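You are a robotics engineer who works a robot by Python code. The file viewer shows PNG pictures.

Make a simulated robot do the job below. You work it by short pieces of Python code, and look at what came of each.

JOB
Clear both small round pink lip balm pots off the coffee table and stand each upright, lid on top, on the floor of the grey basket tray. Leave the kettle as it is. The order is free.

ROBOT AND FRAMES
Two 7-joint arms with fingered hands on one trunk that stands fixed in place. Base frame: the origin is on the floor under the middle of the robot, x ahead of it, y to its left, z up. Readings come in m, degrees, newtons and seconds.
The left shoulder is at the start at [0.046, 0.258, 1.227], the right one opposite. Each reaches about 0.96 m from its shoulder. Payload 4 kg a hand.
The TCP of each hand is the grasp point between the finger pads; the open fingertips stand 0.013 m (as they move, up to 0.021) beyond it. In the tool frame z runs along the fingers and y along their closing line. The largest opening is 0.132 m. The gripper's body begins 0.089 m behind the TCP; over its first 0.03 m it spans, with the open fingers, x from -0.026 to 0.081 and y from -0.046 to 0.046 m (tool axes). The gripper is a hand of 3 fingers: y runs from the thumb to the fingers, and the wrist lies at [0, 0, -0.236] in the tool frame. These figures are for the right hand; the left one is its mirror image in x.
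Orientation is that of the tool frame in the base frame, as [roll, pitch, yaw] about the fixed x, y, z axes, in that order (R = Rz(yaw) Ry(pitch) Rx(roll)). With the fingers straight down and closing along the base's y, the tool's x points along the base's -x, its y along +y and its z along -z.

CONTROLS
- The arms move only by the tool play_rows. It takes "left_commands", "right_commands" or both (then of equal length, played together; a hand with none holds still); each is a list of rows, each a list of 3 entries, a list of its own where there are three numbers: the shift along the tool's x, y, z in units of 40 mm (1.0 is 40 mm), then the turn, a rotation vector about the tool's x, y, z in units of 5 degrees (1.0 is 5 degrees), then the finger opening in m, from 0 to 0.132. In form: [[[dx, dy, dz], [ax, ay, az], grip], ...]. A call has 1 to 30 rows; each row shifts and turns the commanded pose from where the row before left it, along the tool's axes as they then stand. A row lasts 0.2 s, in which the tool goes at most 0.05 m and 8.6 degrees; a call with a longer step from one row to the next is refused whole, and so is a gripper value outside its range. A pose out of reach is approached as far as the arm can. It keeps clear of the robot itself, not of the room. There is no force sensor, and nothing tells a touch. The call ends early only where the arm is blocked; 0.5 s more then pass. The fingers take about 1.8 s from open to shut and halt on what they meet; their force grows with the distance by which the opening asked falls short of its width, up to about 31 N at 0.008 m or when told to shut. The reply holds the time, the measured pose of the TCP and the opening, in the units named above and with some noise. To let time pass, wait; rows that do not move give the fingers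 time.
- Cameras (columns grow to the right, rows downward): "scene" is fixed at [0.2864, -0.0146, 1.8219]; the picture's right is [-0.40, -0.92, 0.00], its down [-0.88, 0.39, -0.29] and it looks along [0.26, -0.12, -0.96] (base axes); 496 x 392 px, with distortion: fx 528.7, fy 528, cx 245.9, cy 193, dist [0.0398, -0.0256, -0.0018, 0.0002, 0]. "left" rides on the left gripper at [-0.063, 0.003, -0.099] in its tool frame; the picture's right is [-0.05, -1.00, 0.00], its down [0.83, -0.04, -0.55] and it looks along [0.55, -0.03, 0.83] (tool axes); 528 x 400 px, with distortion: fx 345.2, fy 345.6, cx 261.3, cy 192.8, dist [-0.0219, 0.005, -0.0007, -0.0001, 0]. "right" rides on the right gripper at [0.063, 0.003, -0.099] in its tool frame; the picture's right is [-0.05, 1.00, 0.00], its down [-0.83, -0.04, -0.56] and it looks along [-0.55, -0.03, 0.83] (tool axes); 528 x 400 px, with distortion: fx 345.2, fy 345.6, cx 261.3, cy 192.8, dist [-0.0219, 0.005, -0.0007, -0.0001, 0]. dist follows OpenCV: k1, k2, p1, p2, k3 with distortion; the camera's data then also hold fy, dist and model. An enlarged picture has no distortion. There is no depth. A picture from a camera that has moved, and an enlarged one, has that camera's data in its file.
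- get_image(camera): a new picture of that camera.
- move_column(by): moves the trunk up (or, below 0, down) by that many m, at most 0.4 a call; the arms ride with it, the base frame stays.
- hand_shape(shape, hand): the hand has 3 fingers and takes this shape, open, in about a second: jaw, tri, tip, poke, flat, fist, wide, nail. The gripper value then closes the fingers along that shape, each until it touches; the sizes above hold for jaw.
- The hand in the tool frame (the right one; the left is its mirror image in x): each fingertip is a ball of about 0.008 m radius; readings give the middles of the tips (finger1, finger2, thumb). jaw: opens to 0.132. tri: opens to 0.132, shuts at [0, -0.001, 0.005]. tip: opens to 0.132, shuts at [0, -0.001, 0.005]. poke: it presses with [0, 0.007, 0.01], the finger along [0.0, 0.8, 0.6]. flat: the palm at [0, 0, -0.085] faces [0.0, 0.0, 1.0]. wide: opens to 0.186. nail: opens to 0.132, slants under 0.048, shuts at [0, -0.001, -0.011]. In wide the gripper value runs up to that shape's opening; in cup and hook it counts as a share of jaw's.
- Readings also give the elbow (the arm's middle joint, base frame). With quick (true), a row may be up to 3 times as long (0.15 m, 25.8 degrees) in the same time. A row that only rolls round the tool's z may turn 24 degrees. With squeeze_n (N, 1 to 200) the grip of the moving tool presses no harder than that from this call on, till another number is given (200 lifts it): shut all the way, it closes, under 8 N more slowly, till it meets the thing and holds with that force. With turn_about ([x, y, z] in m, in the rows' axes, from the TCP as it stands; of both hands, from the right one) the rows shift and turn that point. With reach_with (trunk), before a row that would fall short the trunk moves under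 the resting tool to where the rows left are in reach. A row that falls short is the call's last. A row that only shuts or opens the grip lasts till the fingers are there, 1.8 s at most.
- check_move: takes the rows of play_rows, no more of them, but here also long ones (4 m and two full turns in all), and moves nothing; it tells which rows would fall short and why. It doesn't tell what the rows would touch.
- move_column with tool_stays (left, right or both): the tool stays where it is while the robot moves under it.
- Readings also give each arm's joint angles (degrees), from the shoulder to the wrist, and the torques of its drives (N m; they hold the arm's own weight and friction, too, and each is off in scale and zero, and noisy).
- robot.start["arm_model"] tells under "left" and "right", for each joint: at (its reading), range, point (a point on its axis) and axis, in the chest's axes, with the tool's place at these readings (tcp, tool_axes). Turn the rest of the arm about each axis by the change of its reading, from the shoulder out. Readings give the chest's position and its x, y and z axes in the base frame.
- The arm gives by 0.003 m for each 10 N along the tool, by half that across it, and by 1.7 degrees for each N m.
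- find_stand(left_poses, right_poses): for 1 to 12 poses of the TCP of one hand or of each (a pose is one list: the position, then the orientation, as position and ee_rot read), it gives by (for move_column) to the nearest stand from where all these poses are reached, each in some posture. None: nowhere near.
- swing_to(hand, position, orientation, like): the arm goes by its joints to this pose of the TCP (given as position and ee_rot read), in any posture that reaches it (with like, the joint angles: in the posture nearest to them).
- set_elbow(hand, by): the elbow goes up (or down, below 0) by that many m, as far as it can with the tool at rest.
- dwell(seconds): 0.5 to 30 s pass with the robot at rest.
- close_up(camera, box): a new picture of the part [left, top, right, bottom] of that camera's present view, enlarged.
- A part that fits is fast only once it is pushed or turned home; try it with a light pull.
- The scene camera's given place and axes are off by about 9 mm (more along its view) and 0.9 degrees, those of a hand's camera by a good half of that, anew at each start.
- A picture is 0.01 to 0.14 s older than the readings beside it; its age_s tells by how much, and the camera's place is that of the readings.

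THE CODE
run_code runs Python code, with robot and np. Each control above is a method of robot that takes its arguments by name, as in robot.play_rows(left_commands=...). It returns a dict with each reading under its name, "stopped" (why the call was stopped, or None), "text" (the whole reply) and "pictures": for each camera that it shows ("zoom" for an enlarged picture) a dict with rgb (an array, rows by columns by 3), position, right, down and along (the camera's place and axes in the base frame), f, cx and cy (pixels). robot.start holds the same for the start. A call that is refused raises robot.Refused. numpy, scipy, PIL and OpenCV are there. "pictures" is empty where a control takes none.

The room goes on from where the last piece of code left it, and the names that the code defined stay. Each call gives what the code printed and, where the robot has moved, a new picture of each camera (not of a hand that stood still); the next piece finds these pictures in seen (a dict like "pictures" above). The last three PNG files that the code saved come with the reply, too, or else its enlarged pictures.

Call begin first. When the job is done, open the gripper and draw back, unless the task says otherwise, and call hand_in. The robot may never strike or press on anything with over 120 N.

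Request:
begin()

```text
The code runs in /workdir/runs/start0.
clock: 0.0
left_position: [0.3371, -0.0417, 0.7255]
left_ee_rot: [179.8, 0.0, 180.0]
left_finger_gap: 0.1321
left_shape: jaw
left_fingertips: [[-0.0119, 0.0739, 0.0051], [0.0121, 0.0738, 0.0045], [0.0007, -0.0753, 0.0042]]
left_joint angles: [4.5, -4.9, -52.1, 103.3, -4.5, -106.1, 140.9]
left_joint torques: [6.65, -9.33, -1.35, 8.5, -0.82, 0.08, -0.02]
left_elbow: [0.0541, 0.2014, 0.8906]
right_position: [0.3491, -0.4003, 0.6531]
right_ee_rot: [-179.9, -0.1, 180.0]
right_finger_gap: 0.1319
right_shape: jaw
right_fingertips: [[0.0119, 0.0737, 0.0053], [-0.0122, 0.074, 0.0057], [-0.0001, -0.0755, 0.004]]
right_joint angles: [-7.9, 60.1, -28.7, 115.2, 41.5, -69.5, -51.3]
right_joint torques: [4.71, 9.72, 8.58, 8.37, -0.54, 0.06, -0.06]
right_elbow: [0.0286, -0.5453, 1.0455]
trunk travel left (down, up): [-0.258, 0.204]
chest position: [0.0086, -0.0024, 1.2301]
chest axes: [[0.994, 0.0, -0.1092], [0.0002, 1.0, 0.002], [0.1092, -0.002, 0.994]]
at 0 s; pictures: scene, right, left
```

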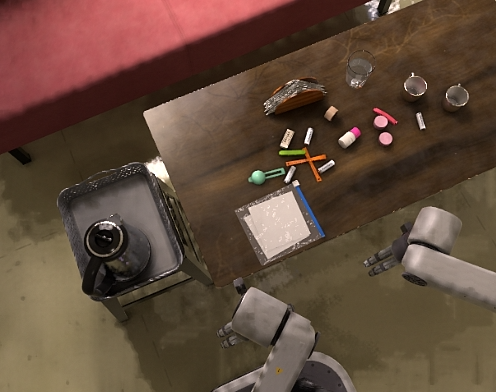

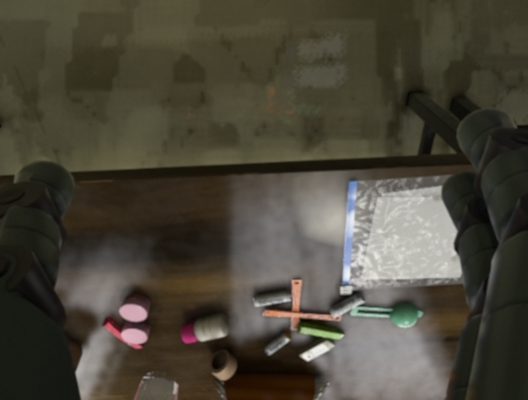

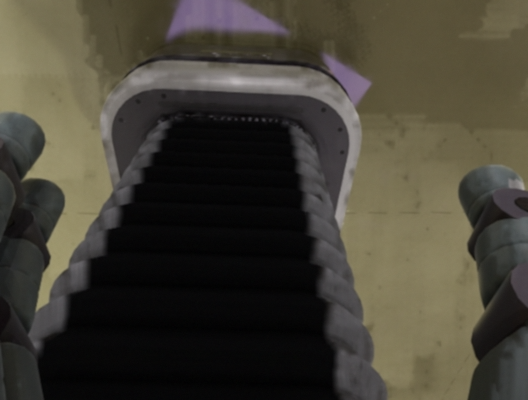

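```python
import json
print({k:v for k,v in robot.start.items() if k not in('pictures','text')})
for c,p in robot.start['pictures'].items():
    print(c,{k:v for k,v in p.items() if k!='rgb'})
from PIL import Image
z1=robot.close_up(camera='scene',box=[320,70,440,170])
z2=robot.close_up(camera='scene',box=[40,140,230,330])
z3=robot.close_up(camera='right',box=[80,270,250,400])
for z in(z1,z2,z3):
    print({k:v for k,v in z['pictures']['zoom'].items() if k!='rgb'}, z['pictures']['zoom']['rgb'].shape)
```

```text
{'stopped': None, 'clock': 0.0, 'left_position': [0.3371, -0.0417, 0.7255], 'left_ee_rot': [179.8, 0.0, 180.0], 'left_finger_gap': 0.1321, 'left_shape': 'jaw', 'left_fingertips': [[-0.0119, 0.0739, 0.0051], [0.0121, 0.0738, 0.0045], [0.0007, -0.0753, 0.0042]], 'left_joint angles': [4.5, -4.9, -52.1, 103.3, -4.5, -106.1, 140.9], 'left_joint torques': [6.65, -9.33, -1.35, 8.5, -0.82, 0.08, -0.02], 'left_elbow': [0.0541, 0.2014, 0.8906], 'right_position': [0.3491, -0.4003, 0.6531], 'right_ee_rot': [-179.9, -0.1, 180.0], 'right_finger_gap': 0.1319, 'right_shape': 'jaw', 'right_fingertips': [[0.0119, 0.0737, 0.0053], [-0.0122, 0.074, 0.0057], [-0.0001, -0.0755, 0.004]], 'right_joint angles': [-7.9, 60.1, -28.7, 115.2, 41.5, -69.5, -51.3], 'right_joint torques': [4.71, 9.72, 8.58, 8.37, -0.54, 0.06, -0.06], 'right_elbow': [0.0286, -0.5453, 1.0455], 'trunk travel left (down, up)': [-0.258, 0.204], 'chest position': [0.0086, -0.0024, 1.2301], 'chest axes': [[0.994, 0.0, -0.1092], [0.0002, 1.0, 0.002], [0.1092, -0.002, 0.994]], 'arm_model': {'left': {'at': [4.53, -4.9, -52.14, 103.31, -4.47, -106.07, 140.93], 'range': [[-66.0, 170.0], [-23.0, 147.0], [-147.0, 147.0], [2.0, 144.0], [-164.0, 164.0], [-115.0, 115.0], [-172.0, 172.0]], 'point': [[0.0379, 0.1871, 0.0003], [0.0379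, 0.2606, 0.0002], [0.0461, 0.2517, -0.101], [0.0843, 0.2062, -0.3333], [0.1593, 0.109, -0.322], [0.3542, -0.0387, -0.2295], [0.3603, -0.0389, -0.2842]], 'axis': [[-0.0002, -1.0, 0.002], [0.9967, -0.0001, 0.0807], [-0.0804, 0.0873, 0.9929], [-0.7913, -0.6113, -0.0103], [-0.5713, 0.7453, -0.3436], [-0.7719, -0.6302, -0.0834], [-0.1097, 0.0028, 0.994]], 'slides': [False, False, False, False, False, False, False], 'tcp': [0.3801, -0.0394, -0.4644], 'tool_axes': [[-0.994, 0.0001, -0.1097], [0.0004, 1.0, -0.0028], [0.1097, -0.0028, -0.994]]}, 'right': {'at': [-7.87, 60.06, -28.67, 115.22, 41.48, -69.46, -51.25], 'range': [[-66.0, 170.0], [-23.0, 147.0], [-147.0, 147.0], [2.0, 144.0], [-164.0, 164.0], [-115.0, 115.0], [-172.0, 172.0]], 'point': [[0.0378, -0.1822, 0.0011], [0.0378, -0.2557, 0.0012], [0.0309, -0.3441, -0.049], [0.0405, -0.5429, -0.1829], [0.1405, -0.4947, -0.2363], [0.3746, -0.3973, -0.3001], [0.3807, -0.3975, -0.3548]], 'axis': [[-0.0002, -1.0, 0.002], [-0.9908, 0.0005, 0.1353], [-0.0677, -0.8675, -0.4928], [0.5781, -0.4367, 0.6893], [0.7645, 0.5852, -0.2705], [0.6221, -0.7797, 0.0713], [0.1098, -0.0033, -0.9939]], 'slides': [False, False, False, False, False, False, False], 'tcp': [0.4006, -0.3981, -0.535], 'tool_axes': [[-0.994, -0.0003, -0.1098], [0.0001, 1.0, -0.0033], [0.1098, -0.0033, -0.9939]]}}}
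scene {'position': array([ 0.2864, -0.0146,  1.8219]), 'right': array([-0.4026, -0.9154,  0.    ]), 'down': array([-0.8766,  0.3856, -0.2878]), 'along': array([ 0.2635, -0.1159, -0.9577]), 'f': 528.7, 'cx': 245.9, 'cy': 193.0, 'fy': 528.0, 'dist': array([ 0.0398, -0.0256, -0.0018,  0.0002,  0.    ]), 'model': 'radial', 'age_s': 0.076}
right {'position': array([ 0.2857, -0.3975,  0.7509]), 'right': array([0.0517, 0.9987, 0.0021]), 'down': array([ 0.8311, -0.0442,  0.5544]), 'along': array([ 0.5537, -0.0268, -0.8322]), 'f': 345.2, 'cx': 261.3, 'cy': 192.8, 'fy': 345.6, 'dist': array([-0.0219,  0.005 , -0.0007, -0.0001,  0.    ]), 'model': 'radial', 'age_s': 0.014}
left {'position': array([ 0.3983, -0.0386,  0.8238]), 'right': array([ 0.0517, -0.9987, -0.0021]), 'down': array([-0.8297, -0.0442,  0.5564]), 'along': array([-0.5558, -0.027 , -0.8309]), 'f': 345.2, 'cx': 261.3, 'cy': 192.8, 'fy': 345.6, 'dist': array([-0.0219,  0.005 , -0.0007, -0.0001,  0.    ]), 'model': 'radial', 'age_s': 0.031}
{'position': array([ 0.2864, -0.0146,  1.8219]), 'right': array([-0.4026, -0.9154,  0.    ]), 'down': array([-0.8766,  0.3856, -0.2878]), 'along': array([ 0.2635, -0.1159, -0.9577]), 'f': 2054.6, 'cx': -270.7, 'cy': 476.4, 'age_s': 0.076} (388, 496, 3)
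{'position': array([ 0.2864, -0.0146,  1.8219]), 'right': array([-0.4026, -0.9154,  0.    ]), 'down': array([-0.8766,  0.3856, -0.2878]), 'along': array([ 0.2635, -0.1159, -0.9577]), 'f': 1079.1, 'cx': 473.2, 'cy': 108.1, 'age_s': 0.076} (388, 496, 3)
{'position': array([ 0.2857, -0.3975,  0.7509]), 'right': array([0.0517, 0.9987, 0.0021]), 'down': array([ 0.8311, -0.0442,  0.5544]), 'along': array([ 0.5537, -0.0268, -0.8322]), 'f': 1039.7, 'cx': 557.4, 'cy': -232.8, 'age_s': 0.014} (399, 528, 3)
at 0 s; pictures: 002_zoom.png, 003_zoom.png, 004_zoom.png
```

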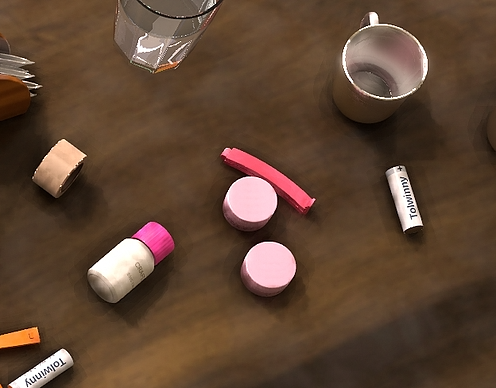

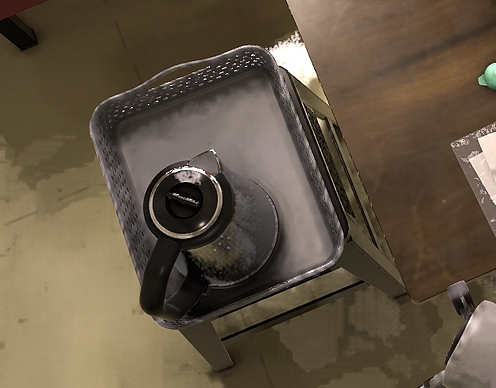

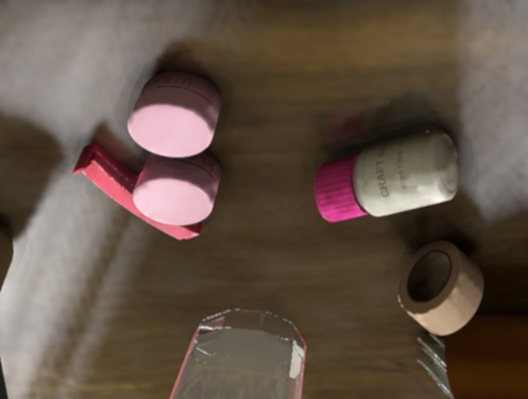

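```python
import cv2
from scipy.spatial.transform import Rotation as Rot
def ray(p,u,v):
    if 'dist' in p and p.get('dist') is not None:
        K=np.array([[p['f'],0,p['cx']],[0,p.get('fy',p['f']),p['cy']],[0,0,1]])
        x,y=cv2.undistortPoints(np.array([[[u,v]]],float),K,np.array(p['dist']))[0,0]
    else:
        x=(u-p['cx'])/p['f'];y=(v-p['cy'])/p['f']
    d=x*np.array(p['right'])+y*np.array(p['down'])+np.array(p['along'])
    return np.array(p['position']),d/np.linalg.norm(d)
def tri(*rs):
    A=np.zeros((3,3));b=np.zeros(3)
    for o,d in rs:
        M=np.eye(3)-np.outer(d,d);A+=M;b+=M@o
    X=np.linalg.solve(A,b)
    return X.round(4),[round(float(np.linalg.norm(np.cross(X-o,d))),4) for o,d in rs]
def onz(p,u,v,z):
    o,d=ray(p,u,v);return (o+d*(z-o[2])/d[2]).round(4)
def proj(p,X):
    X=np.array(X,float)-p['position']
    c=np.array([X@p['right'],X@p['down'],X@p['along']])
    if 'dist' in p and p.get('dist') is not None:
        K=np.array([[p['f'],0,p['cx']],[0,p.get('fy',p['f']),p['cy']],[0,0,1]])
        return cv2.projectPoints(c.reshape(1,3),np.zeros(3),np.zeros(3),K,np.array(p['dist']))[0].ravel()
    return np.array([p['f']*c[0]/c[2]+p['cx'],p['f']*c[1]/c[2]+p['cy']])
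Z1,Z2,Z3=[z['pictures']['zoom'] for z in(z1,z2,z3)]
print('A near',tri(ray(Z1,270,265),ray(Z3,172,129)))
print('B far',tri(ray(Z1,252,199),ray(Z3,173,198)))
S=robot.start['pictures']['scene'];R=robot.start['pictures']['right']
print('zip',tri(ray(S,296,183),ray(R,346,290)), tri(ray(S,324,236),ray(R,353,181)))
print('green',tri(ray(S,257,177),ray(R,405,315)))
for uv in [(144,111),(216,286),(495,180),(440,2)]:
    print(uv,onz(S,*uv,0.43))
for z in (0.4,0.45,0.5,0.55,0.6):
    print(z,[onz(Z2,*uv,z)[:2] for uv in [(92,105),(270,42),(350,260),(160,332),(185,200),(225,230)]])
```

```text
A near (array([ 0.6477, -0.5851,  0.4708]), [0.0063, 0.0063])
B far (array([ 0.6985, -0.5983,  0.4688]), [0.0061, 0.0061])
zip (array([ 0.6301, -0.3115,  0.4627]), [0.003, 0.003]) (array([ 0.4689, -0.3174,  0.464 ]), [0.0016, 0.0016])
green (array([ 0.6903, -0.2244,  0.4576]), [0.0015, 0.0015])
(144, 111) [ 1.0128 -0.014   0.43  ]
(216, 286) [ 0.4685 -0.0094  0.43  ]
(495, 180) [ 0.4275 -0.8243  0.43  ]
(440, 2) [ 0.9878 -0.9697  0.43  ]
0.4 [array([0.893 , 0.2921]), array([0.8808, 0.0351]), array([0.5514, 0.0465]), array([0.5638, 0.3066]), array([0.7154, 0.2191]), array([0.6555, 0.1839])]
0.45 [array([0.8717, 0.2813]), array([0.8599, 0.0333]), array([0.5421, 0.0443]), array([0.554 , 0.2953]), array([0.7004, 0.2109]), array([0.6426, 0.1769])]
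0.5 [array([0.8504, 0.2705]), array([0.839 , 0.0316]), array([0.5328, 0.0422]), array([0.5443, 0.284 ]), array([0.6853, 0.2026]), array([0.6296, 0.1699])]
0.55 [array([0.829 , 0.2597]), array([0.8181, 0.0299]), array([0.5235, 0.04  ]), array([0.5345, 0.2727]), array([0.6702, 0.1944]), array([0.6166, 0.1629])]
0.6 [array([0.8077, 0.2489]), array([0.7972, 0.0281]), array([0.5142, 0.0379]), array([0.5248, 0.2614]), array([0.6551, 0.1862]), array([0.6036, 0.1559])]
at 0 s; pictures: none, as the robot has not moved
```

```python
def show(r):
    print(r['text'] if 'text' in r else r)
for name,poses in [('pots',[[0.65,-0.585,0.46,180,0,180],[0.70,-0.60,0.46,180,0,180],[0.70,-0.60,0.6,180,0,180]]),
                   ('basket',[[0.76,0.10,0.44,180,0,180],[0.76,0.10,0.62,180,0,180]]),
                   ('basket2',[[0.76,0.10,0.44,180,0,-135],[0.76,0.10,0.62,180,0,-135]]),
                   ('basket3',[[0.70,0.08,0.44,180,0,-135],[0.70,0.08,0.62,180,0,-135]]),]:
    try:
        r=robot.find_stand(right_poses=poses);print(name,r['text'])
    except Exception as e: print(name,e)
r=robot.find_stand(left_poses=[[0.76,0.10,0.44,180,0,0],[0.76,0.10,0.62,180,0,0]]);print(r['text'])
```

```text
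pots by: None
basket by: None
basket2 by: None
basket3 by: None
by: None
at 0 s; pictures: scene
```

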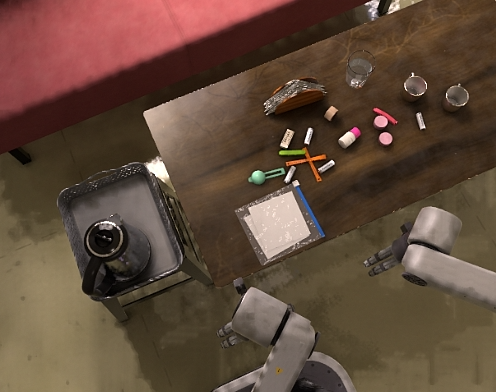

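```python
for P,yaws in [([0.65,-0.585,0.465],[180,150]),([0.70,-0.60,0.465],[180,150]),([0.76,0.10,0.44],[180,-150]),([0.66,0.08,0.44],[180,-150])]:
  for yaw in yaws:
    out=[]
    for pit in (0,10,20,30,45,60):
        r=robot.find_stand(right_poses=[P+[180,pit,yaw]]);out.append((pit,r.get('by')))
    print(P,yaw,out)
for P in ([0.76,0.10,0.44],[0.8,0.2,0.44]):
    out=[]
    for pit in (0,10,20,30,45,60):
        r=robot.find_stand(left_poses=[P+[180,-pit,0]]);out.append((pit,r.get('by')))
    print('left',P,out)
```

```text
[0.65, -0.585, 0.465] 180 [(0, -0.2), (10, -0.2), (20, -0.2), (30, -0.2), (45, -0.2), (60, -0.2)]
[0.65, -0.585, 0.465] 150 [(0, -0.2), (10, -0.2), (20, -0.2), (30, -0.2), (45, -0.2), (60, -0.2)]
[0.7, -0.6, 0.465] 180 [(0, None), (10, -0.2), (20, -0.2), (30, -0.2), (45, -0.2), (60, -0.2)]
[0.7, -0.6, 0.465] 150 [(0, None), (10, -0.2), (20, -0.2), (30, -0.2), (45, -0.2), (60, -0.2)]
[0.76, 0.1, 0.44] 180 [(0, None), (10, None), (20, None), (30, None), (45, None), (60, None)]
[0.76, 0.1, 0.44] -150 [(0, None), (10, None), (20, None), (30, -0.2), (45, -0.2), (60, -0.2)]
[0.66, 0.08, 0.44] 180 [(0, None), (10, -0.2), (20, -0.2), (30, -0.2), (45, None), (60, None)]
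[0.66, 0.08, 0.44] -150 [(0, None), (10, -0.2), (20, -0.2), (30, -0.2), (45, -0.2), (60, -0.2)]
left [0.76, 0.1, 0.44] [(0, None), (10, -0.2), (20, -0.2), (30, -0.2), (45, -0.2), (60, -0.2)]
left [0.8, 0.2, 0.44] [(0, None), (10, None), (20, -0.2), (30, -0.2), (45, -0.2), (60, -0.2)]
at 0 s; pictures: scene
```

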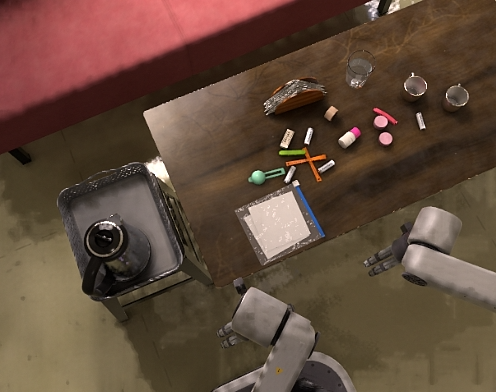

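```python
ST=dict(robot.start)
def upd(r):
    for k,v in r.items():
        if k not in('pictures','text'): ST[k]=v
    if r.get('stopped'): print('STOPPED:',r['stopped'])
    return r
def E(rpy): return Rot.from_euler('xyz',rpy,degrees=True)
def pose(h): return np.array(ST[h+'_position'],float),E(ST[h+'_ee_rot'])
GR={'left':0.132,'right':0.132}
def rows_to(p0,R0,p1,R1,grip,step=0.03,ang=6.0,n=None):
    p1=np.array(p1,float)
    rv=(R0.inv()*R1).as_rotvec()
    if n is None: n=int(max(1,np.ceil(np.linalg.norm(p1-p0)/step),np.ceil(np.degrees(np.linalg.norm(rv))/ang)))
    rows=[]
    for i in range(n):
        Ri=R0*Rot.from_rotvec(rv*i/n)
        d=Ri.inv().apply((p1-p0)/n)/0.04
        rows.append([d.tolist(),(np.degrees(rv)/n/5).tolist(),float(grip)])
    return rows
def plan(h,wps,grip=None,step=0.03,ang=6.0):
    p,R=pose(h);g=GR[h] if grip is None else grip
    rows=[]
    for P,Q in wps:
        Q=R if Q is None else (Q if isinstance(Q,Rot) else E(Q))
        rows+=rows_to(p,R,P,Q,g,step,ang);p=np.array(P,float);R=Q
    return rows
def status(h):
    print(h,'pos',ST[h+'_position'],'rot',ST[h+'_ee_rot'],'gap',ST[h+'_finger_gap'],'\n  q',ST[h+'_joint angles'],'elbow',ST[h+'_elbow'],'\n  tq',ST[h+'_joint torques'])
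def go(h,wps,grip=None,step=0.03,ang=6.0,quiet=False,**kw):
    rows=plan(h,wps,grip,step,ang)
    if grip is not None: GR[h]=grip
    for i in range(0,len(rows),30):
        r=upd(robot.play_rows(**{h+'_commands':rows[i:i+30]},**kw))
        if r.get('stopped'): print(r['text']);break
    if not quiet: status(h)
    return r
def chk(h,wps):
    rows=plan(h,wps,None,0.06,12)
    r=robot.check_move(**{h+'_commands':rows[:30]});print(len(rows),r['text']);return r
chk('right',[([0.42,-0.45,0.78],[180,10,180])])
chk('left',[([0.37,0.15,0.85],[180,0,-90]),([0.40,0.25,0.88],[180,-10,0])])
chk('left',[([0.37,0.15,0.85],[180,0,90]),([0.40,0.25,0.88],[180,-10,0])])
```

```text
3 every row is in reach
right fingertips at the last pose, as now bent (base frame): [[0.408, -0.376, 0.774], [0.432, -0.376, 0.778], [0.42, -0.525, 0.777]]
16 left hand would fall short: row 4, 5, 6, 7, 8, 9, 10, 11, 12, 13, 14, 15, 16 (row 4: the arm would meet the robot's body; short by 0.005 m and 2.0 degrees; another posture of the arm reaches the last pose; with reach_with the robot looks for a place from which the rows are in reach)
left fingertips at the last pose, as now bent (base frame): [[0.388, 0.177, 0.874], [0.412, 0.177, 0.878], [0.4, 0.326, 0.876]]
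16 every row is in reach
left fingertips at the last pose, as now bent (base frame): [[0.388, 0.177, 0.874], [0.412, 0.177, 0.878], [0.4, 0.326, 0.877]]
at 0 s; pictures: scene
```

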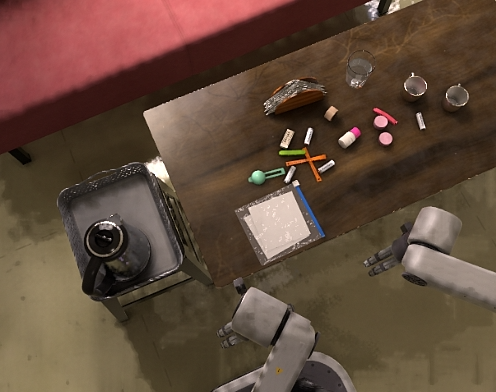

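```python
go('right',[([0.42,-0.45,0.78],[180,10,180])])
go('left',[([0.37,0.15,0.85],[180,0,90]),([0.40,0.25,0.88],[180,-10,0])])
```

```text
right pos [0.4189, -0.45, 0.78] rot [179.8, 9.9, -180.0] gap 0.1319 
  q [-17.3, 77.3, -8.5, 124.2, 54.1, -63.4, -50.0] elbow [0.0433, -0.5876, 1.1431] 
  tq [5.53, 11.13, 10.92, 6.19, -0.65, 0.19, -0.03]
left pos [0.3983, 0.2517, 0.8816] rot [-179.8, -9.8, 0.2] gap 0.1321 
  q [27.4, 64.8, -46.6, 143.7, 49.0, -92.1, -23.9] elbow [0.1248, 0.5574, 1.082] 
  tq [9.89, 7.55, 6.26, 4.59, -1.04, 0.02, 0.03]
at 11 s; pictures: scene, right, left
```

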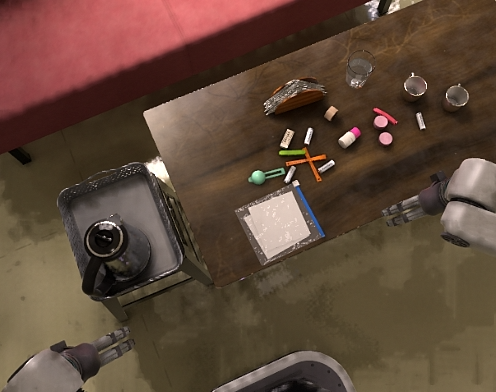

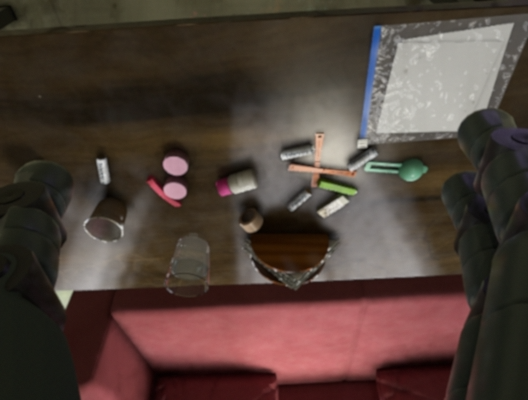

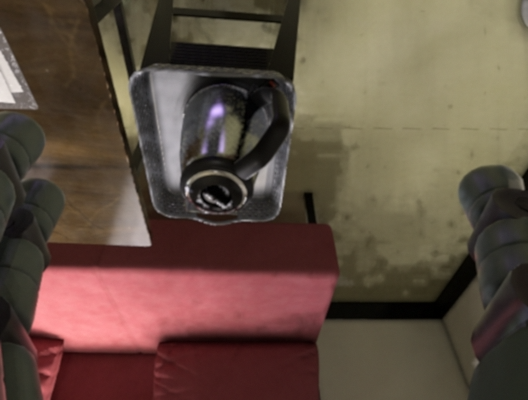

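```python
L1=seen['left'];R1=seen['right']
ZL1=robot.close_up(camera='left',box=[100,45,330,235])['pictures']['zoom']
ZS=robot.close_up(camera='scene',box=[45,150,205,310])['pictures']['zoom']
ZR1=robot.close_up(camera='right',box=[125,135,225,215])['pictures']['zoom']
```

```text
at 11 s; pictures: 080_zoom.png, 081_zoom.png, 082_zoom.png
```

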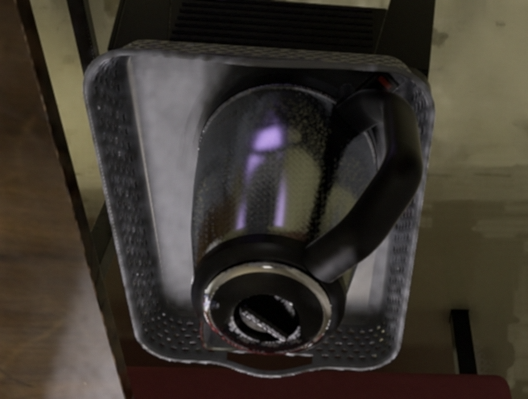

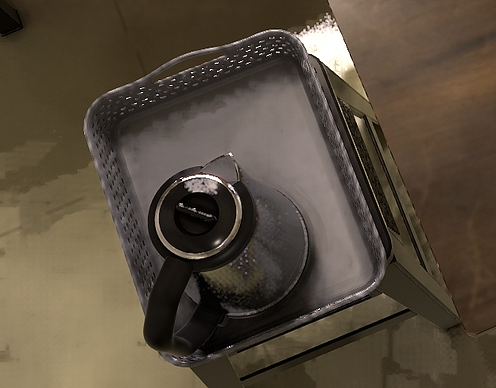

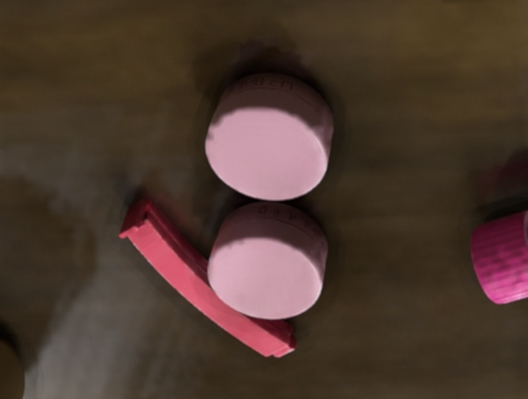

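```python
print('rim near-right',tri(ray(ZS,381,285),ray(ZL1,92,60)))
print('rim far-right',tri(ray(ZS,296,37),ray(ZL1,145,352)))
print('rim far-left',tri(ray(ZS,88,112),ray(ZL1,390,360)))
print('handle far',tri(ray(ZS,183,58),ray(ZL1,272,376)))
print('kettle top',tri(ray(ZS,196,213),ray(ZL1,265,319)))
print('floor far-right',tri(ray(ZS,291,62),ray(ZL1,166,303)))
print('spout',tri(ray(ZS,231,154),ray(ZL1,203,347)))
print('table corner',tri(ray(S,144,111),ray(L1,150,246)))
print('A',tri(ray(Z1,270,265),ray(ZR1,267,153)),tri(ray(Z3,172,129),ray(ZR1,267,153)))
print('B',tri(ray(Z1,252,199),ray(ZR1,265,277)),tri(ray(Z3,173,198),ray(ZR1,265,277)))
```

```text
rim near-right (array([0.5503, 0.0604, 0.4706]), [0.0084, 0.0084])
rim far-right (array([0.8439, 0.0503, 0.4798]), [0.0129, 0.0129])
rim far-left (array([0.8516, 0.2914, 0.4738]), [0.0119, 0.0119])
handle far (array([0.8659, 0.1738, 0.4867]), [0.0129, 0.0129])
kettle top (array([0.6532, 0.1923, 0.6241]), [0.0095, 0.0095])
floor far-right (array([0.8395, 0.0639, 0.4177]), [0.007, 0.007])
spout (array([0.7011, 0.1441, 0.6062]), [0.0096, 0.0096])
table corner (array([ 1.017 , -0.0043,  0.4355]), [0.0116, 0.0116])
A (array([ 0.6418, -0.5809,  0.4871]), [0.0036, 0.0036]) (array([ 0.6647, -0.5876,  0.4563]), [0.0003, 0.0003])
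B (array([ 0.6926, -0.5941,  0.4833]), [0.0041, 0.0041]) (array([ 0.7158, -0.6002,  0.4557]), [0.0001, 0.0001])
at 11 s; pictures: none, as the robot has not moved
```

```python
chk('left',[([0.38,0.56,0.88],[180,-10,0])])
go('left',[([0.38,0.56,0.88],[180,-10,0])])
go('right',[([0.52,-0.50,0.76],[180,10,180])])
r=upd(robot.move_column(by=-0.15,tool_stays='right'));print(r['text'])
```

```text
6 every row is in reach
left fingertips at the last pose, as now bent (base frame): [[0.371, 0.485, 0.871], [0.394, 0.485, 0.875], [0.383, 0.634, 0.873]]
left pos [0.3819, 0.5594, 0.8762] rot [180.0, -10.1, -0.4] gap 0.1321 
  q [-32.5, 56.2, 34.6, 125.1, 61.6, -87.5, -77.7] elbow [-0.0436, 0.5499, 1.0762] 
  tq [4.73, 12.69, 8.05, 4.14, -0.92, 0.25, 0.06]
right pos [0.5185, -0.5023, 0.7595] rot [-180.0, 10.2, -179.9] gap 0.1319 
  q [14.6, 61.3, -25.0, 100.6, 55.1, -72.2, -67.8] elbow [0.1008, -0.547, 1.0595] 
  tq [8.94, 12.39, 11.89, 7.24, -0.74, 0.22, -0.02]
clock: 19.1
left_position: [0.3824, 0.5586, 0.7285]
left_ee_rot: [179.7, -10.3, -0.4]
left_finger_gap: 0.1321
left_shape: jaw
left_fingertips: [[-0.0119, 0.0739, 0.0051], [0.0121, 0.0738, 0.0045], [0.0007, -0.0753, 0.0042]]
left_joint angles: [-28.2, 44.5, 47.4, 134.6, 61.8, -93.9, -83.4]
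left_joint torques: [0.89, 9.92, 7.22, 4.5, -0.78, 0.3, -0.03]
left_elbow: [-0.0359, 0.5119, 0.885]
right_position: [0.519, -0.502, 0.7604]
right_ee_rot: [180.0, 10.4, -179.9]
right_finger_gap: 0.1319
right_shape: jaw
right_fingertips: [[0.0119, 0.0737, 0.0053], [-0.0122, 0.074, 0.0057], [-0.0001, -0.0755, 0.004]]
right_joint angles: [-7.7, 72.6, 23.1, 125.1, 70.3, -86.4, -63.0]
right_joint torques: [6.11, 11.91, 11.79, 4.02, -0.71, 0.17, -0.03]
right_elbow: [0.0976, -0.5869, 0.9642]
trunk travel left (down, up): [-0.108, 0.354]
chest position: [0.0785, 0.0007, 1.0653]
chest axes: [[0.9489, 0.0, -0.3157], [0.0, 1.0, 0.0001], [0.3157, -0.0001, 0.9489]]
at 19 s; pictures: scene, right, left
```

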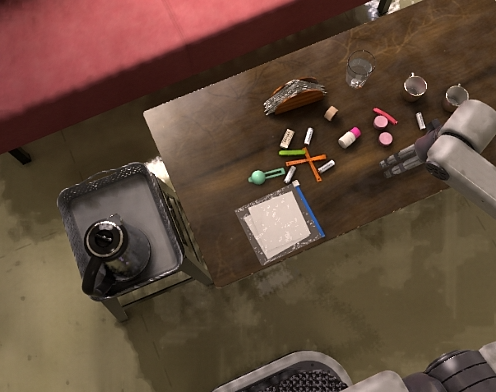

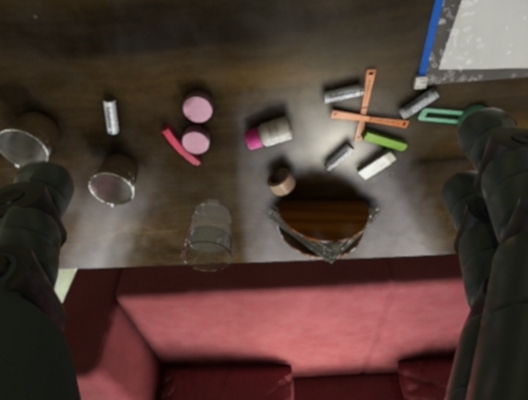

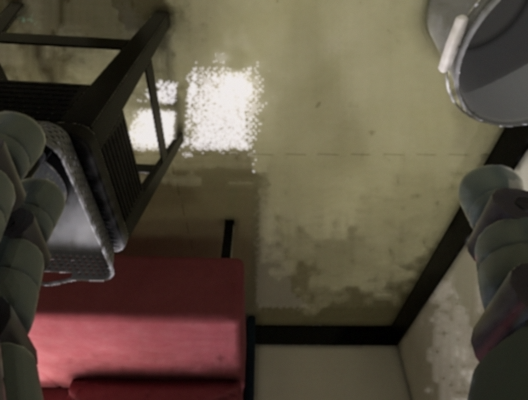

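```python
R2=seen['right']
r=upd(robot.move_column(by=-0.105,tool_stays='right'));print(r['text'])
def reach(h,P,Q):
    rows=plan(h,[([P[0],P[1],0.72],Q),(P,Q)],None,0.08,15)
    r=robot.check_move(**{h+'_commands':rows[:30]});return r['text'].split('\n')[0]
for P,yaws in [([0.715,-0.60,0.455],[180,160]),([0.76,0.11,0.425],[-150,-135]),([0.72,0.095,0.425],[-150]),([0.62,0.085,0.425],[-150])]:
  for yaw in yaws:
    for pit in (0,10,20,30):
        print(P,yaw,pit,reach('right',P,[180,pit,yaw]))
```

```text
clock: 21.4
left_position: [0.3805, 0.5592, 0.6226]
left_ee_rot: [179.7, -10.4, -0.4]
left_finger_gap: 0.1321
left_shape: jaw
left_fingertips: [[-0.0119, 0.0739, 0.0051], [0.0121, 0.0738, 0.0045], [0.0007, -0.0753, 0.0042]]
left_joint angles: [-24.3, 36.5, 60.9, 142.4, 67.7, -97.5, -87.7]
left_joint torques: [-2.16, 8.24, 6.53, 3.05, -0.88, 0.29, 0.03]
left_elbow: [-0.0287, 0.4819, 0.7535]
right_position: [0.5183, -0.5022, 0.7604]
right_ee_rot: [180.0, 10.4, -179.9]
right_finger_gap: 0.1319
right_shape: jaw
right_fingertips: [[0.0119, 0.0737, 0.0053], [-0.0122, 0.074, 0.0057], [-0.0001, -0.0755, 0.004]]
right_joint angles: [3.0, 67.9, 50.5, 134.4, 84.5, -109.4, -62.1]
right_joint torques: [4.32, 11.67, 9.96, 1.93, -0.69, 0.18, -0.03]
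right_elbow: [0.1423, -0.5848, 0.8087]
trunk travel left (down, up): [-0.003, 0.459]
chest position: [0.1432, 0.0007, 0.9334]
chest axes: [[0.8615, 0.0001, -0.5078], [0.0, 1.0, 0.0002], [0.5078, -0.0002, 0.8615]]
[0.715, -0.6, 0.455] 180 0 every row is in reach
[0.715, -0.6, 0.455] 180 10 every row is in reach
[0.715, -0.6, 0.455] 180 20 every row is in reach
[0.715, -0.6, 0.455] 180 30 every row is in reach
[0.715, -0.6, 0.455] 160 0 every row is in reach
[0.715, -0.6, 0.455] 160 10 every row is in reach
[0.715, -0.6, 0.455] 160 20 every row is in reach
[0.715, -0.6, 0.455] 160 30 every row is in reach
[0.76, 0.11, 0.425] -150 0 right hand would fall short: row 7, 8, 9, 10, 11, 12, 13 (row 7: joint 2 at its end (1 is at the shoulder); short by 0.063 m and 3.0 degrees; no clear posture reaches the last pose from here; it does with the tool turned by [29.0, -8.0, 0.0] degrees about the base axes; with reach_with the robot looks for a place from which the rows are in reach)
[0.76, 0.11, 0.425] -150 10 right hand would fall short: row 7, 8, 9, 10, 11, 12, 13 (row 7: joint 2 at its end (1 is at the shoulder); short by 0.041 m and 2.0 degrees; another posture of the arm reaches the last pose; with reach_with the robot looks for a place from which the rows are in reach)
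[0.76, 0.11, 0.425] -150 20 right hand would fall short: row 7, 8, 9, 10, 11, 12, 13 (row 7: joint 2 at its end (1 is at the shoulder); short by 0.014 m and 1.0 degrees; another posture of the arm reaches the last pose; with reach_with the robot looks for a place from which the rows are in reach)
[0.76, 0.11, 0.425] -150 30 right hand would fall short: row 8, 9, 10, 11, 12, 13 (row 8: joint 2 at its end (1 is at the shoulder); short by 0.063 m and 4.0 degrees; another posture of the arm reaches the last pose; with reach_with the robot looks for a place from which the rows are in reach)
[0.76, 0.11, 0.425] -135 0 right hand would fall short: row 7, 8, 9, 10, 11, 12, 13 (row 7: joint 2 at its end (1 is at the shoulder); short by 0.064 m and 5.0 degrees; no clear posture reaches the last pose from here; it does with the tool turned by [21.0, -21.0, 0.0] degrees about the base axes; with reach_with the robot looks for a place from which the rows are in reach)
[0.76, 0.11, 0.425] -135 10 right hand would fall short: row 7, 8, 9, 10, 11, 12, 13 (row 7: joint 2 at its end (1 is at the shoulder); short by 0.036 m and 3.0 degrees; another posture of the arm reaches the last pose; with reach_with the robot looks for a place from which the rows are in reach)
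[0.76, 0.11, 0.425] -135 20 right hand would fall short: row 7, 8, 9, 10, 11, 12, 13 (row 7: joint 2 at its end (1 is at the shoulder); short by 0.005 m and 0.0 degrees; another posture of the arm reaches the last pose; with reach_with the robot looks for a place from which the rows are in reach)
[0.76, 0.11, 0.425] -135 30 right hand would fall short: row 8, 9, 10, 11, 12, 13 (row 8: joint 2 at its end (1 is at the shoulder); short by 0.047 m and 4.0 degrees; another posture of the arm reaches the last pose; with reach_with the robot looks for a place from which the rows are in reach)
[0.72, 0.095, 0.425] -150 0 right hand would fall short: row 6, 7, 8, 9, 10, 11, 12 (row 6: joint 2 at its end (1 is at the shoulder); short by 0.022 m and 1.0 degrees; another posture of the arm reaches the last pose; with reach_with the robot looks for a place from which the rows are in reach)
[0.72, 0.095, 0.425] -150 10 right hand would fall short: row 7, 8, 9, 10, 11, 12 (row 7: joint 2 at its end (1 is at the shoulder); short by 0.078 m and 4.0 degrees; another posture of the arm reaches the last pose; with reach_with the robot looks for a place from which the rows are in reach)
[0.72, 0.095, 0.425] -150 20 right hand would fall short: row 7, 8, 9, 10, 11, 12 (row 7: joint 2 at its end (1 is at the shoulder); short by 0.052 m and 3.0 degrees; another posture of the arm reaches the last pose; with reach_with the robot looks for a place from which the rows are in reach)
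[0.72, 0.095, 0.425] -150 30 right hand would fall short: row 7, 8, 9, 10, 11, 12 (row 7: joint 2 at its end (1 is at the shoulder); short by 0.025 m and 1.0 degrees; another posture of the arm reaches the last pose; with reach_with the robot looks for a place from which the rows are in reach)
[0.62, 0.085, 0.425] -150 0 right hand would fall short: row 7, 8, 9, 10, 11, 12 (row 7: joint 2 at its end (1 is at the shoulder); short by 0.063 m and 3.0 degrees; another posture of the arm reaches the last pose; with reach_with the robot looks for a place from which the rows are in reach)
[0.62, 0.085, 0.425] -150 10 right hand would fall short: row 7, 8, 9, 10, 11, 12 (row 7: joint 2 at its end (1 is at the shoulder); short by 0.041 m and 2.0 degrees; another posture of the arm reaches the last pose; with reach_with the robot looks for a place from which the rows are in reach)
[0.62, 0.085, 0.425] -150 20 right hand would fall short: row 3, 7, 8, 9, 10, 11, 12 (row 3: joint 4 at its end (1 is at the shoulder); short by 0.063 m and 3.0 degrees; another posture of the arm reaches the last pose; with reach_with the robot looks for a place from which the rows are in reach)
[0.62, 0.085, 0.425] -150 30 right hand would fall short: row 2, 3, 4, 5, 6, 7, 8, 9, 10, 11, 12 (row 2: joint 4, 6 at its end (1 is at the shoulder); short by 0.022 m and 1.0 degrees; another posture of the arm reaches the last pose; with reach_with the robot looks for a place from which the rows are in reach)
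at 21 s; pictures: scene, left
```

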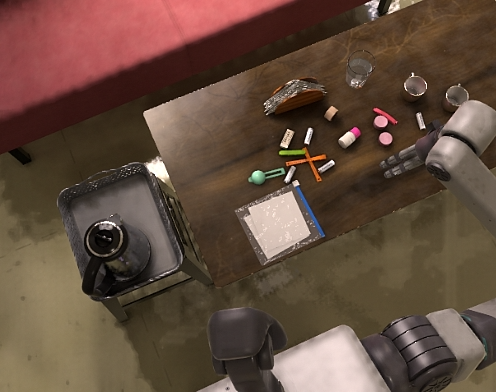

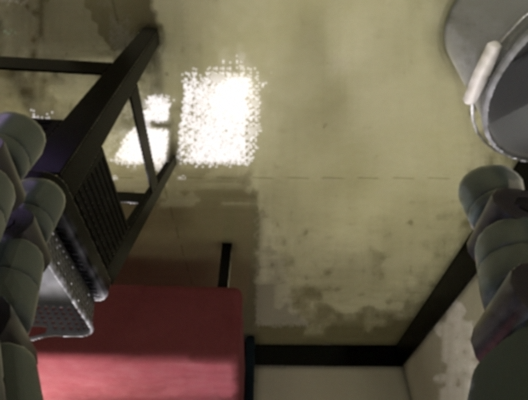

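```python
from scipy.optimize import least_squares
AM=robot.start['arm_model']
def chest():
    return np.array(ST['chest position']),np.array(ST['chest axes']).T
def fk(h,q,ch=None):
    m=AM[h];cp,cR=chest() if ch is None else ch
    Rm=np.eye(3);t=np.zeros(3);pts=[]
    for i in range(7):
        a=np.array(m['axis'][i]);a/=np.linalg.norm(a);p=np.array(m['point'][i])
        pts.append(cp+cR@(Rm@p+t))
        Ri=Rot.from_rotvec(a*np.radians(q[i]-m['at'][i])).as_matrix()
        t=t+Rm@(p-Ri@p);Rm=Rm@Ri
    P=cp+cR@(Rm@np.array(m['tcp'])+t)
    return P,Rot.from_matrix(cR@Rm@np.array(m['tool_axes']).T),np.array(pts)
P,Q,pts=fk('right',ST['right_joint angles']);print(P,Q.as_euler('xyz',degrees=True),pts.round(3),ST['right_position'],ST['right_elbow'])
def ik(h,P,Q,q0,w=1e-4,marg=2):
    Q=Q if isinstance(Q,Rot) else E(Q)
    rg=np.array(AM[h]['range']);lo=rg[:,0]+marg;hi=rg[:,1]-marg
    q0=np.clip(q0,lo+.01,hi-.01)
    def f(q):
        p,R,_=fk(h,q);return np.r_[(p-P)*10,(R.inv()*Q).as_rotvec()*3,(q-q0)*w]
    s=least_squares(f,q0,bounds=(lo,hi),max_nfev=60)
    e=f(s.x);return s.x,np.linalg.norm(e[:3])/10,np.degrees(np.linalg.norm(e[3:6])/3)
import time
t0=time.time()
for P in ([0.76,0.11,0.425],[0.72,0.095,0.425],[0.62,0.085,0.425]):
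  for Q in ([180,0,-150],[180,10,-150],[180,20,-150],[180,30,-150]):
    q,e,a=ik('right',np.array(P),Q,np.array([70,-5,0,30,0,-60,0.]))
    print(P,Q,q.round(0),round(e,4),round(a,1),fk('right',q)[2][[3,5]].round(2).tolist())
print(time.time()-t0)
```

```text
[ 0.51742493 -0.49960285  0.76398447] [-179.90988719   10.44114741 -179.97342616] [[ 0.176 -0.181  0.915]
 [ 0.176 -0.255  0.915]
 [ 0.159 -0.349  0.881]
 [ 0.146 -0.579  0.813]
 [ 0.252 -0.554  0.87 ]
 [ 0.475 -0.499  0.996]
 [ 0.485 -0.499  0.942]] [0.5183, -0.5022, 0.7604] [0.1423, -0.5848, 0.8087]
[0.76, 0.11, 0.425] [180, 0, -150] [  98.  -21. -101.   26.   82.  -70.  -69.] 0.0059 0.8 [[0.46, -0.1, 0.79], [0.75, 0.1, 0.66]]
[0.76, 0.11, 0.425] [180, 10, -150] [ 74. -21. -43.  41.  14. -77. -76.] 0.0 0.0 [[0.41, -0.11, 0.71], [0.72, 0.09, 0.66]]
[0.76, 0.11, 0.425] [180, 20, -150] [ 64. -17. -42.  56.   6. -72. -75.] 0.0 0.0 [[0.37, -0.14, 0.66], [0.69, 0.07, 0.65]]
[0.76, 0.11, 0.425] [180, 30, -150] [ 60.  -9. -49.  66.   6. -64. -69.] 0.0 0.0 [[0.36, -0.18, 0.64], [0.66, 0.05, 0.63]]
[0.72, 0.095, 0.425] [180, 0, -150] [ 73. -21. -44.  43.  16. -88. -75.] 0.0 0.0 [[0.4, -0.11, 0.7], [0.72, 0.1, 0.66]]
[0.72, 0.095, 0.425] [180, 10, -150] [ 63. -17. -42.  59.   7. -84. -76.] 0.0 0.0 [[0.37, -0.14, 0.66], [0.68, 0.07, 0.66]]
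[0.72, 0.095, 0.425] [180, 20, -150] [ 58.  -9. -48.  71.   8. -77. -71.] 0.0 0.0 [[0.35, -0.18, 0.63], [0.65, 0.05, 0.65]]
[0.72, 0.095, 0.425] [180, 30, -150] [ 55.  -3. -53.  78.   6. -67. -66.] 0.0 0.0 [[0.33, -0.21, 0.61], [0.62, 0.04, 0.63]]
[0.62, 0.085, 0.425] [180, 0, -150] [  55.  -12.  -49.   75.   12. -100.  -68.] 0.0 0.0 [[0.33, -0.16, 0.63], [0.62, 0.09, 0.66]]
[0.62, 0.085, 0.425] [180, 10, -150] [ 52.  -5. -54.  85.  11. -92. -64.] 0.0 0.0 [[0.32, -0.2, 0.61], [0.58, 0.06, 0.66]]
[0.62, 0.085, 0.425] [180, 20, -150] [ 49.   2. -58.  92.   7. -83. -60.] 0.0 0.0 [[0.3, -0.24, 0.6], [0.55, 0.04, 0.65]]
[0.62, 0.085, 0.425] [180, 30, -150] [ 46.   7. -61.  97.   1. -72. -56.] 0.0 0.0 [[0.28, -0.27, 0.59], [0.52, 0.03, 0.63]]
3.455493450164795
at 21 s; pictures: none, as the robot has not moved
```

```python
VIEWS=[]
def snap(h='right'):
    r=upd(robot.get_image(camera=h));p=dict(r['pictures'][h]);p['tcp']=np.array(ST[h+'_position']);p['rot']=np.array(ST[h+'_ee_rot']);p['q']=ST[h+'_joint angles']
    VIEWS.append(p);return p
snap()
for P,Q in [([0.58,-0.56,0.66],[180,5,180]),([0.62,-0.50,0.63],[180,0,145]),([0.62,-0.64,0.63],[180,0,-145]),([0.66,-0.59,0.60],[180,0,180])]:
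    go('right',[(P,Q)]);robot.dwell(seconds=0.5);snap()
im=np.vstack([np.hstack([VIEWS[1]['rgb'],VIEWS[2]['rgb']]),np.hstack([VIEWS[3]['rgb'],VIEWS[4]['rgb']])])
Image.fromarray(im).save('views.png')
```

```text
right pos [0.5801, -0.5593, 0.6586] rot [-179.8, 5.0, 180.0] gap 0.1319 
  q [0.0, 79.6, 32.7, 115.9, 80.9, -91.0, -70.1] elbow [0.1721, -0.5928, 0.8639] 
  tq [6.63, 11.98, 12.7, 3.1, -0.73, 0.16, 0.03]
right pos [0.6199, -0.5017, 0.6292] rot [-179.7, -0.6, 145.3] gap 0.1319 
  q [-7.1, 103.9, 25.5, 111.5, 95.9, -74.3, -27.2] elbow [0.2528, -0.5854, 0.9694] 
  tq [10.51, 9.85, 12.41, -0.77, -0.53, 0.01, -0.09]
right pos [0.618, -0.6395, 0.631] rot [-180.0, 0.4, -145.3] gap 0.1319 
  q [-6.4, 99.4, 25.1, 93.3, 97.1, -76.8, -117.4] elbow [0.2388, -0.5914, 0.9506] 
  tq [9.81, 12.42, 12.62, -0.2, -0.7, -0.03, 0.0]
right pos [0.6598, -0.5896, 0.6005] rot [-179.7, -0.2, 179.9] gap 0.1319 
  q [-16.4, 112.3, 25.5, 91.7, 105.1, -66.3, -77.6] elbow [0.2991, -0.5687, 0.9835] 
  tq [12.49, 9.17, 11.43, -1.91, -0.67, 0.02, -0.06]
at 32 s; pictures: scene, right, views.png
```

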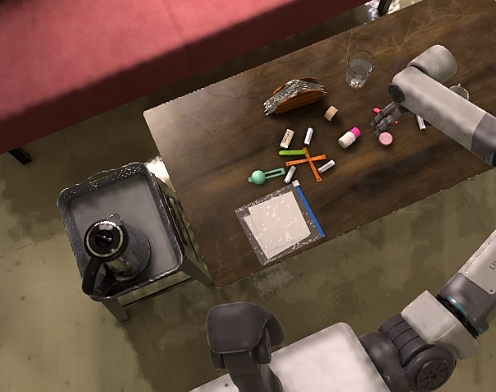

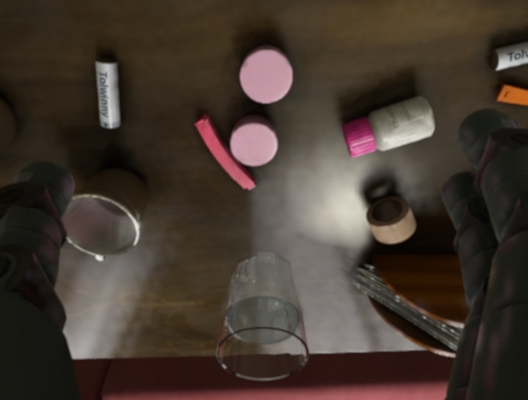

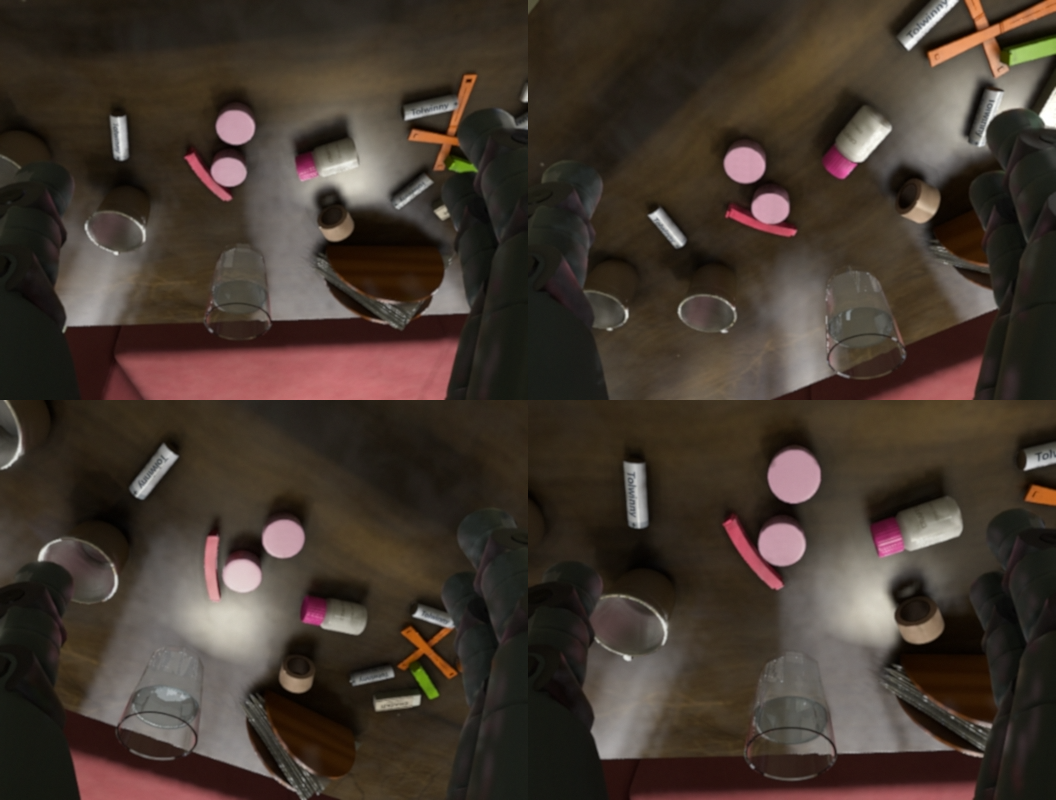

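```python
ALL=[R,R1,R2]+VIEWS
def potblobs(p):
    a=cv2.GaussianBlur(p['rgb'],(0,0),0.7).astype(int)
    m=((a[...,0]>150)&(a[...,2]>125)&(a[...,0]-a[...,1]>18)&(a[...,1]>110)&(a[...,2]>a[...,1]+3)).astype(np.uint8)
    m=cv2.morphologyEx(m,cv2.MORPH_OPEN,np.ones((5,5),np.uint8))
    n,lab,st,c=cv2.connectedComponentsWithStats(m)
    return [(c[i].round(2),st[i,2:]) for i in range(1,n) if st[i,4]>150]
for p in ALL: print(potblobs(p))
sift=cv2.SIFT_create(contrastThreshold=0.015)
def feats(p):
    g=cv2.cvtColor(p['rgb'],cv2.COLOR_RGB2GRAY);g=cv2.resize(g,None,fx=2,fy=2,interpolation=cv2.INTER_CUBIC)
    m=np.full(g.shape,255,np.uint8);m[300:,:170]=0;m[200:,870:]=0
    k,d=sift.detectAndCompute(g,m);return (np.array([x.pt for x in k])-0.25+0.5)/2-0.5,d
F=[feats(p) for p in ALL]
M=[]
bf=cv2.BFMatcher()
for i in range(len(ALL)):
    for j in range(i+1,len(ALL)):
        if np.linalg.norm(ALL[i]['position']-ALL[j]['position'])<0.02: continue
        c=0
        for a,b in bf.knnMatch(F[i][1],F[j][1],k=2):
            if a.distance<0.7*b.distance:
                u=F[i][0][a.queryIdx];v=F[j][0][a.trainIdx]
                X,e=tri(ray(ALL[i],*u),ray(ALL[j],*v))
                if e[0]<0.005 and 0.40<X[2]<0.5: M.append((i,j,u,v,X));c+=1
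        print(i,j,c,end='; ')
print(len(M))
```

```text
[(array([132.72, 312.4 ]), array([ 26,  16, 349], dtype=int32)), (array([133.15, 336.  ]), array([ 25,  15, 308], dtype=int32))]
[(array([174.89, 165.35]), array([ 23,  18, 324], dtype=int32)), (array([174.33, 190.52]), array([ 22,  16, 279], dtype=int32))]
[(array([197.77, 109.55]), array([ 27,  24, 492], dtype=int32)), (array([194.95, 142.53]), array([ 25,  20, 412], dtype=int32))]
[(array([197.5 , 109.62]), array([ 28,  24, 539], dtype=int32)), (array([195.13, 142.94]), array([ 25,  21, 427], dtype=int32))]
[(array([235.1 , 126.88]), array([ 37,  33, 986], dtype=int32)), (array([228.44, 171.59]), array([ 34,  28, 749], dtype=int32))]
[(array([216.25, 164.74]), array([  40,   35, 1105], dtype=int32)), (array([242.05, 208.24]), array([ 37,  30, 875], dtype=int32))]
[(array([282.96, 138.33]), array([  41,   36, 1183], dtype=int32)), (array([210.66, 148.33]), array([ 11,  23, 183], dtype=int32))]
[(array([266.12,  76.29]), array([  51,   52, 2093], dtype=int32)), (array([253.54, 144.13]), array([  46,   41, 1513], dtype=int32))]
0 1 14; 0 2 6; 0 3 6; 0 4 0; 0 5 4; 0 6 3; 0 7 0; 1 2 27; 1 3 30; 1 4 3; 1 5 12; 1 6 0; 1 7 1; 2 4 23; 2 5 28; 2 6 6; 2 7 13; 3 4 27; 3 5 32; 3 6 4; 3 7 16; 4 5 13; 4 6 9; 4 7 21; 5 6 10; 5 7 19; 6 7 19; 346
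at 32 s; pictures: none, as the robot has not moved
```

```python
def corr(p,x):
    q=dict(p);C=np.array([p['right'],p['down'],p['along']]).T
    U,_,Vt=np.linalg.svd(C);C=U@Vt
    C2=C@Rot.from_rotvec(x[:3]).as_matrix()
    q['right'],q['down'],q['along']=C2.T;q['position']=np.array(p['position'])+C@x[3:6]
    return q
def cray(p,u,v):
    o,d=ray(p,u,v);C=np.array([p['right'],p['down'],p['along']]);return C@d
PB=[potblobs(p) for p in ALL]
MM=[(i,j,cray(ALL[i],*u),cray(ALL[j],*v),1.0) for i,j,u,v,X in M]
for k in (0,1):
    ids=[1,3,4,5,7]+([6] if k==0 else [])
    for i in ids:
        for j in ids:
            if i<j: MM.append((i,j,cray(ALL[i],*PB[i][k][0]),cray(ALL[j],*PB[j][k][0]),1.0))
I=np.array([m[0] for m in MM]);J=np.array([m[1] for m in MM]);DU=np.array([m[2] for m in MM]);DV=np.array([m[3] for m in MM])
nV=len(ALL)
def cams(x):
    return [corr(corr(p,x[:6]),x[6+6*k:12+6*k]) for k,p in enumerate(ALL)]
def res(x):
    cs=cams(x);O=np.array([c['position'] for c in cs]);C=np.array([np.array([c['right'],c['down'],c['along']]).T for c in cs])
    d1=np.einsum('nij,nj->ni',C[I],DU);d2=np.einsum('nij,nj->ni',C[J],DV)
    b=O[J]-O[I];n=np.cross(b,d1);n/=np.linalg.norm(n,axis=1)[:,None]
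    r=(n*d2).sum(1)*345/0.6
    pr=np.r_[x[:3]/np.radians(0.5),x[3:6]/0.004]
    pv=(x[6:].reshape(-1,6)/np.r_[[np.radians(0.12)]*3,[0.0005]*3]).ravel()
    return np.r_[np.sign(r)*np.sqrt(2*np.log1p(r*r/2)),pr,pv]
s=least_squares(res,np.zeros(6+6*nV),x_scale=0.003)
XC=s.x[:6];print(np.degrees(XC[:3]),XC[3:], np.std(res(np.zeros(6+6*nV))[:len(MM)]),np.std(s.fun[:len(MM)]))
cov=np.linalg.inv(s.jac.T@s.jac);sd=np.sqrt(np.diag(cov))[:6];print(np.degrees(sd[:3]),sd[3:])
cs=cams(s.x)
for k in (0,1):
    ids=[1,3,4,5,7]+([6] if k==0 else [])
    print(tri(*[ray(cs[i],*PB[i][k][0]) for i in ids]), tri(*[ray(ALL[i],*PB[i][k][0]) for i in ids]))
XS=np.array([tri(ray(cs[i],*u),ray(cs[j],*v))[0] for i,j,u,v,X in M])
print(np.percentile(XS[:,2],[5,15,25,50,75,95]))
```

```text
[ 0.23015357  0.19186668 -0.25447522] [-0.00014866  0.00253822  0.00160928] 1.4345538431949638 1.2027913264563366
[0.15727518 0.15077699 0.20054997] [0.00108312 0.00179009 0.00286982]
(array([ 0.6666, -0.5873,  0.4556]), [0.0002, 0.0001, 0.0001, 0.0001, 0.0001, 0.0001]) (array([ 0.6651, -0.5883,  0.455 ]), [0.0008, 0.0004, 0.0001, 0.0004, 0.0011, 0.0006])
(array([ 0.7175, -0.5991,  0.4561]), [0.0, 0.0002, 0.0001, 0.0002, 0.0002]) (array([ 0.716 , -0.6003,  0.4561]), [0.0011, 0.0005, 0.0002, 0.0007, 0.001])
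[0.43295  0.437375 0.44125  0.4485   0.4566   0.482525]
at 32 s; pictures: none, as the robot has not moved
```

```python
def zoom(box,h='right'):
    r=upd(robot.close_up(camera=h,box=[int(b) for b in box]));p=dict(r['pictures']['zoom'])
    return corr(p,XC) if h=='right' else p
def zoom_at(X,half=45,h='right',p=None):
    p=p or corr(robot.get_image(camera=h)['pictures'][h],XC if h=='right' else np.zeros(6))
    u,v=proj(p,X);H,W=p['rgb'].shape[:2];hh=half*H/W
    u=np.clip(u,half,W-half);v=np.clip(v,hh,H-hh)
    return zoom([u-half,v-hh,u+half,v+hh],h)
A=np.array([0.6666,-0.5873,0.4556]);B=np.array([0.7175,-0.5991,0.4561])
ZT=zoom_at((A+B)/2,90)
go('right',[([0.58,-0.56,0.58],[180,15,170]),([0.575,-0.54,0.50],[180,25,160])])
ZP=zoom_at((A+B)/2-[0,0,0.01],60)
```

```text
right pos [0.5763, -0.5397, 0.4992] rot [180.0, 25.2, 160.0] gap 0.1319 
  q [-8.0, 62.8, 14.3, 121.8, 38.3, -61.8, -41.3] elbow [0.1064, -0.5613, 0.7742] 
  tq [3.92, 9.67, 10.84, 6.75, -0.82, 0.31, -0.05]
at 34 s; pictures: scene, right, 129_zoom.png, 132_zoom.png
```

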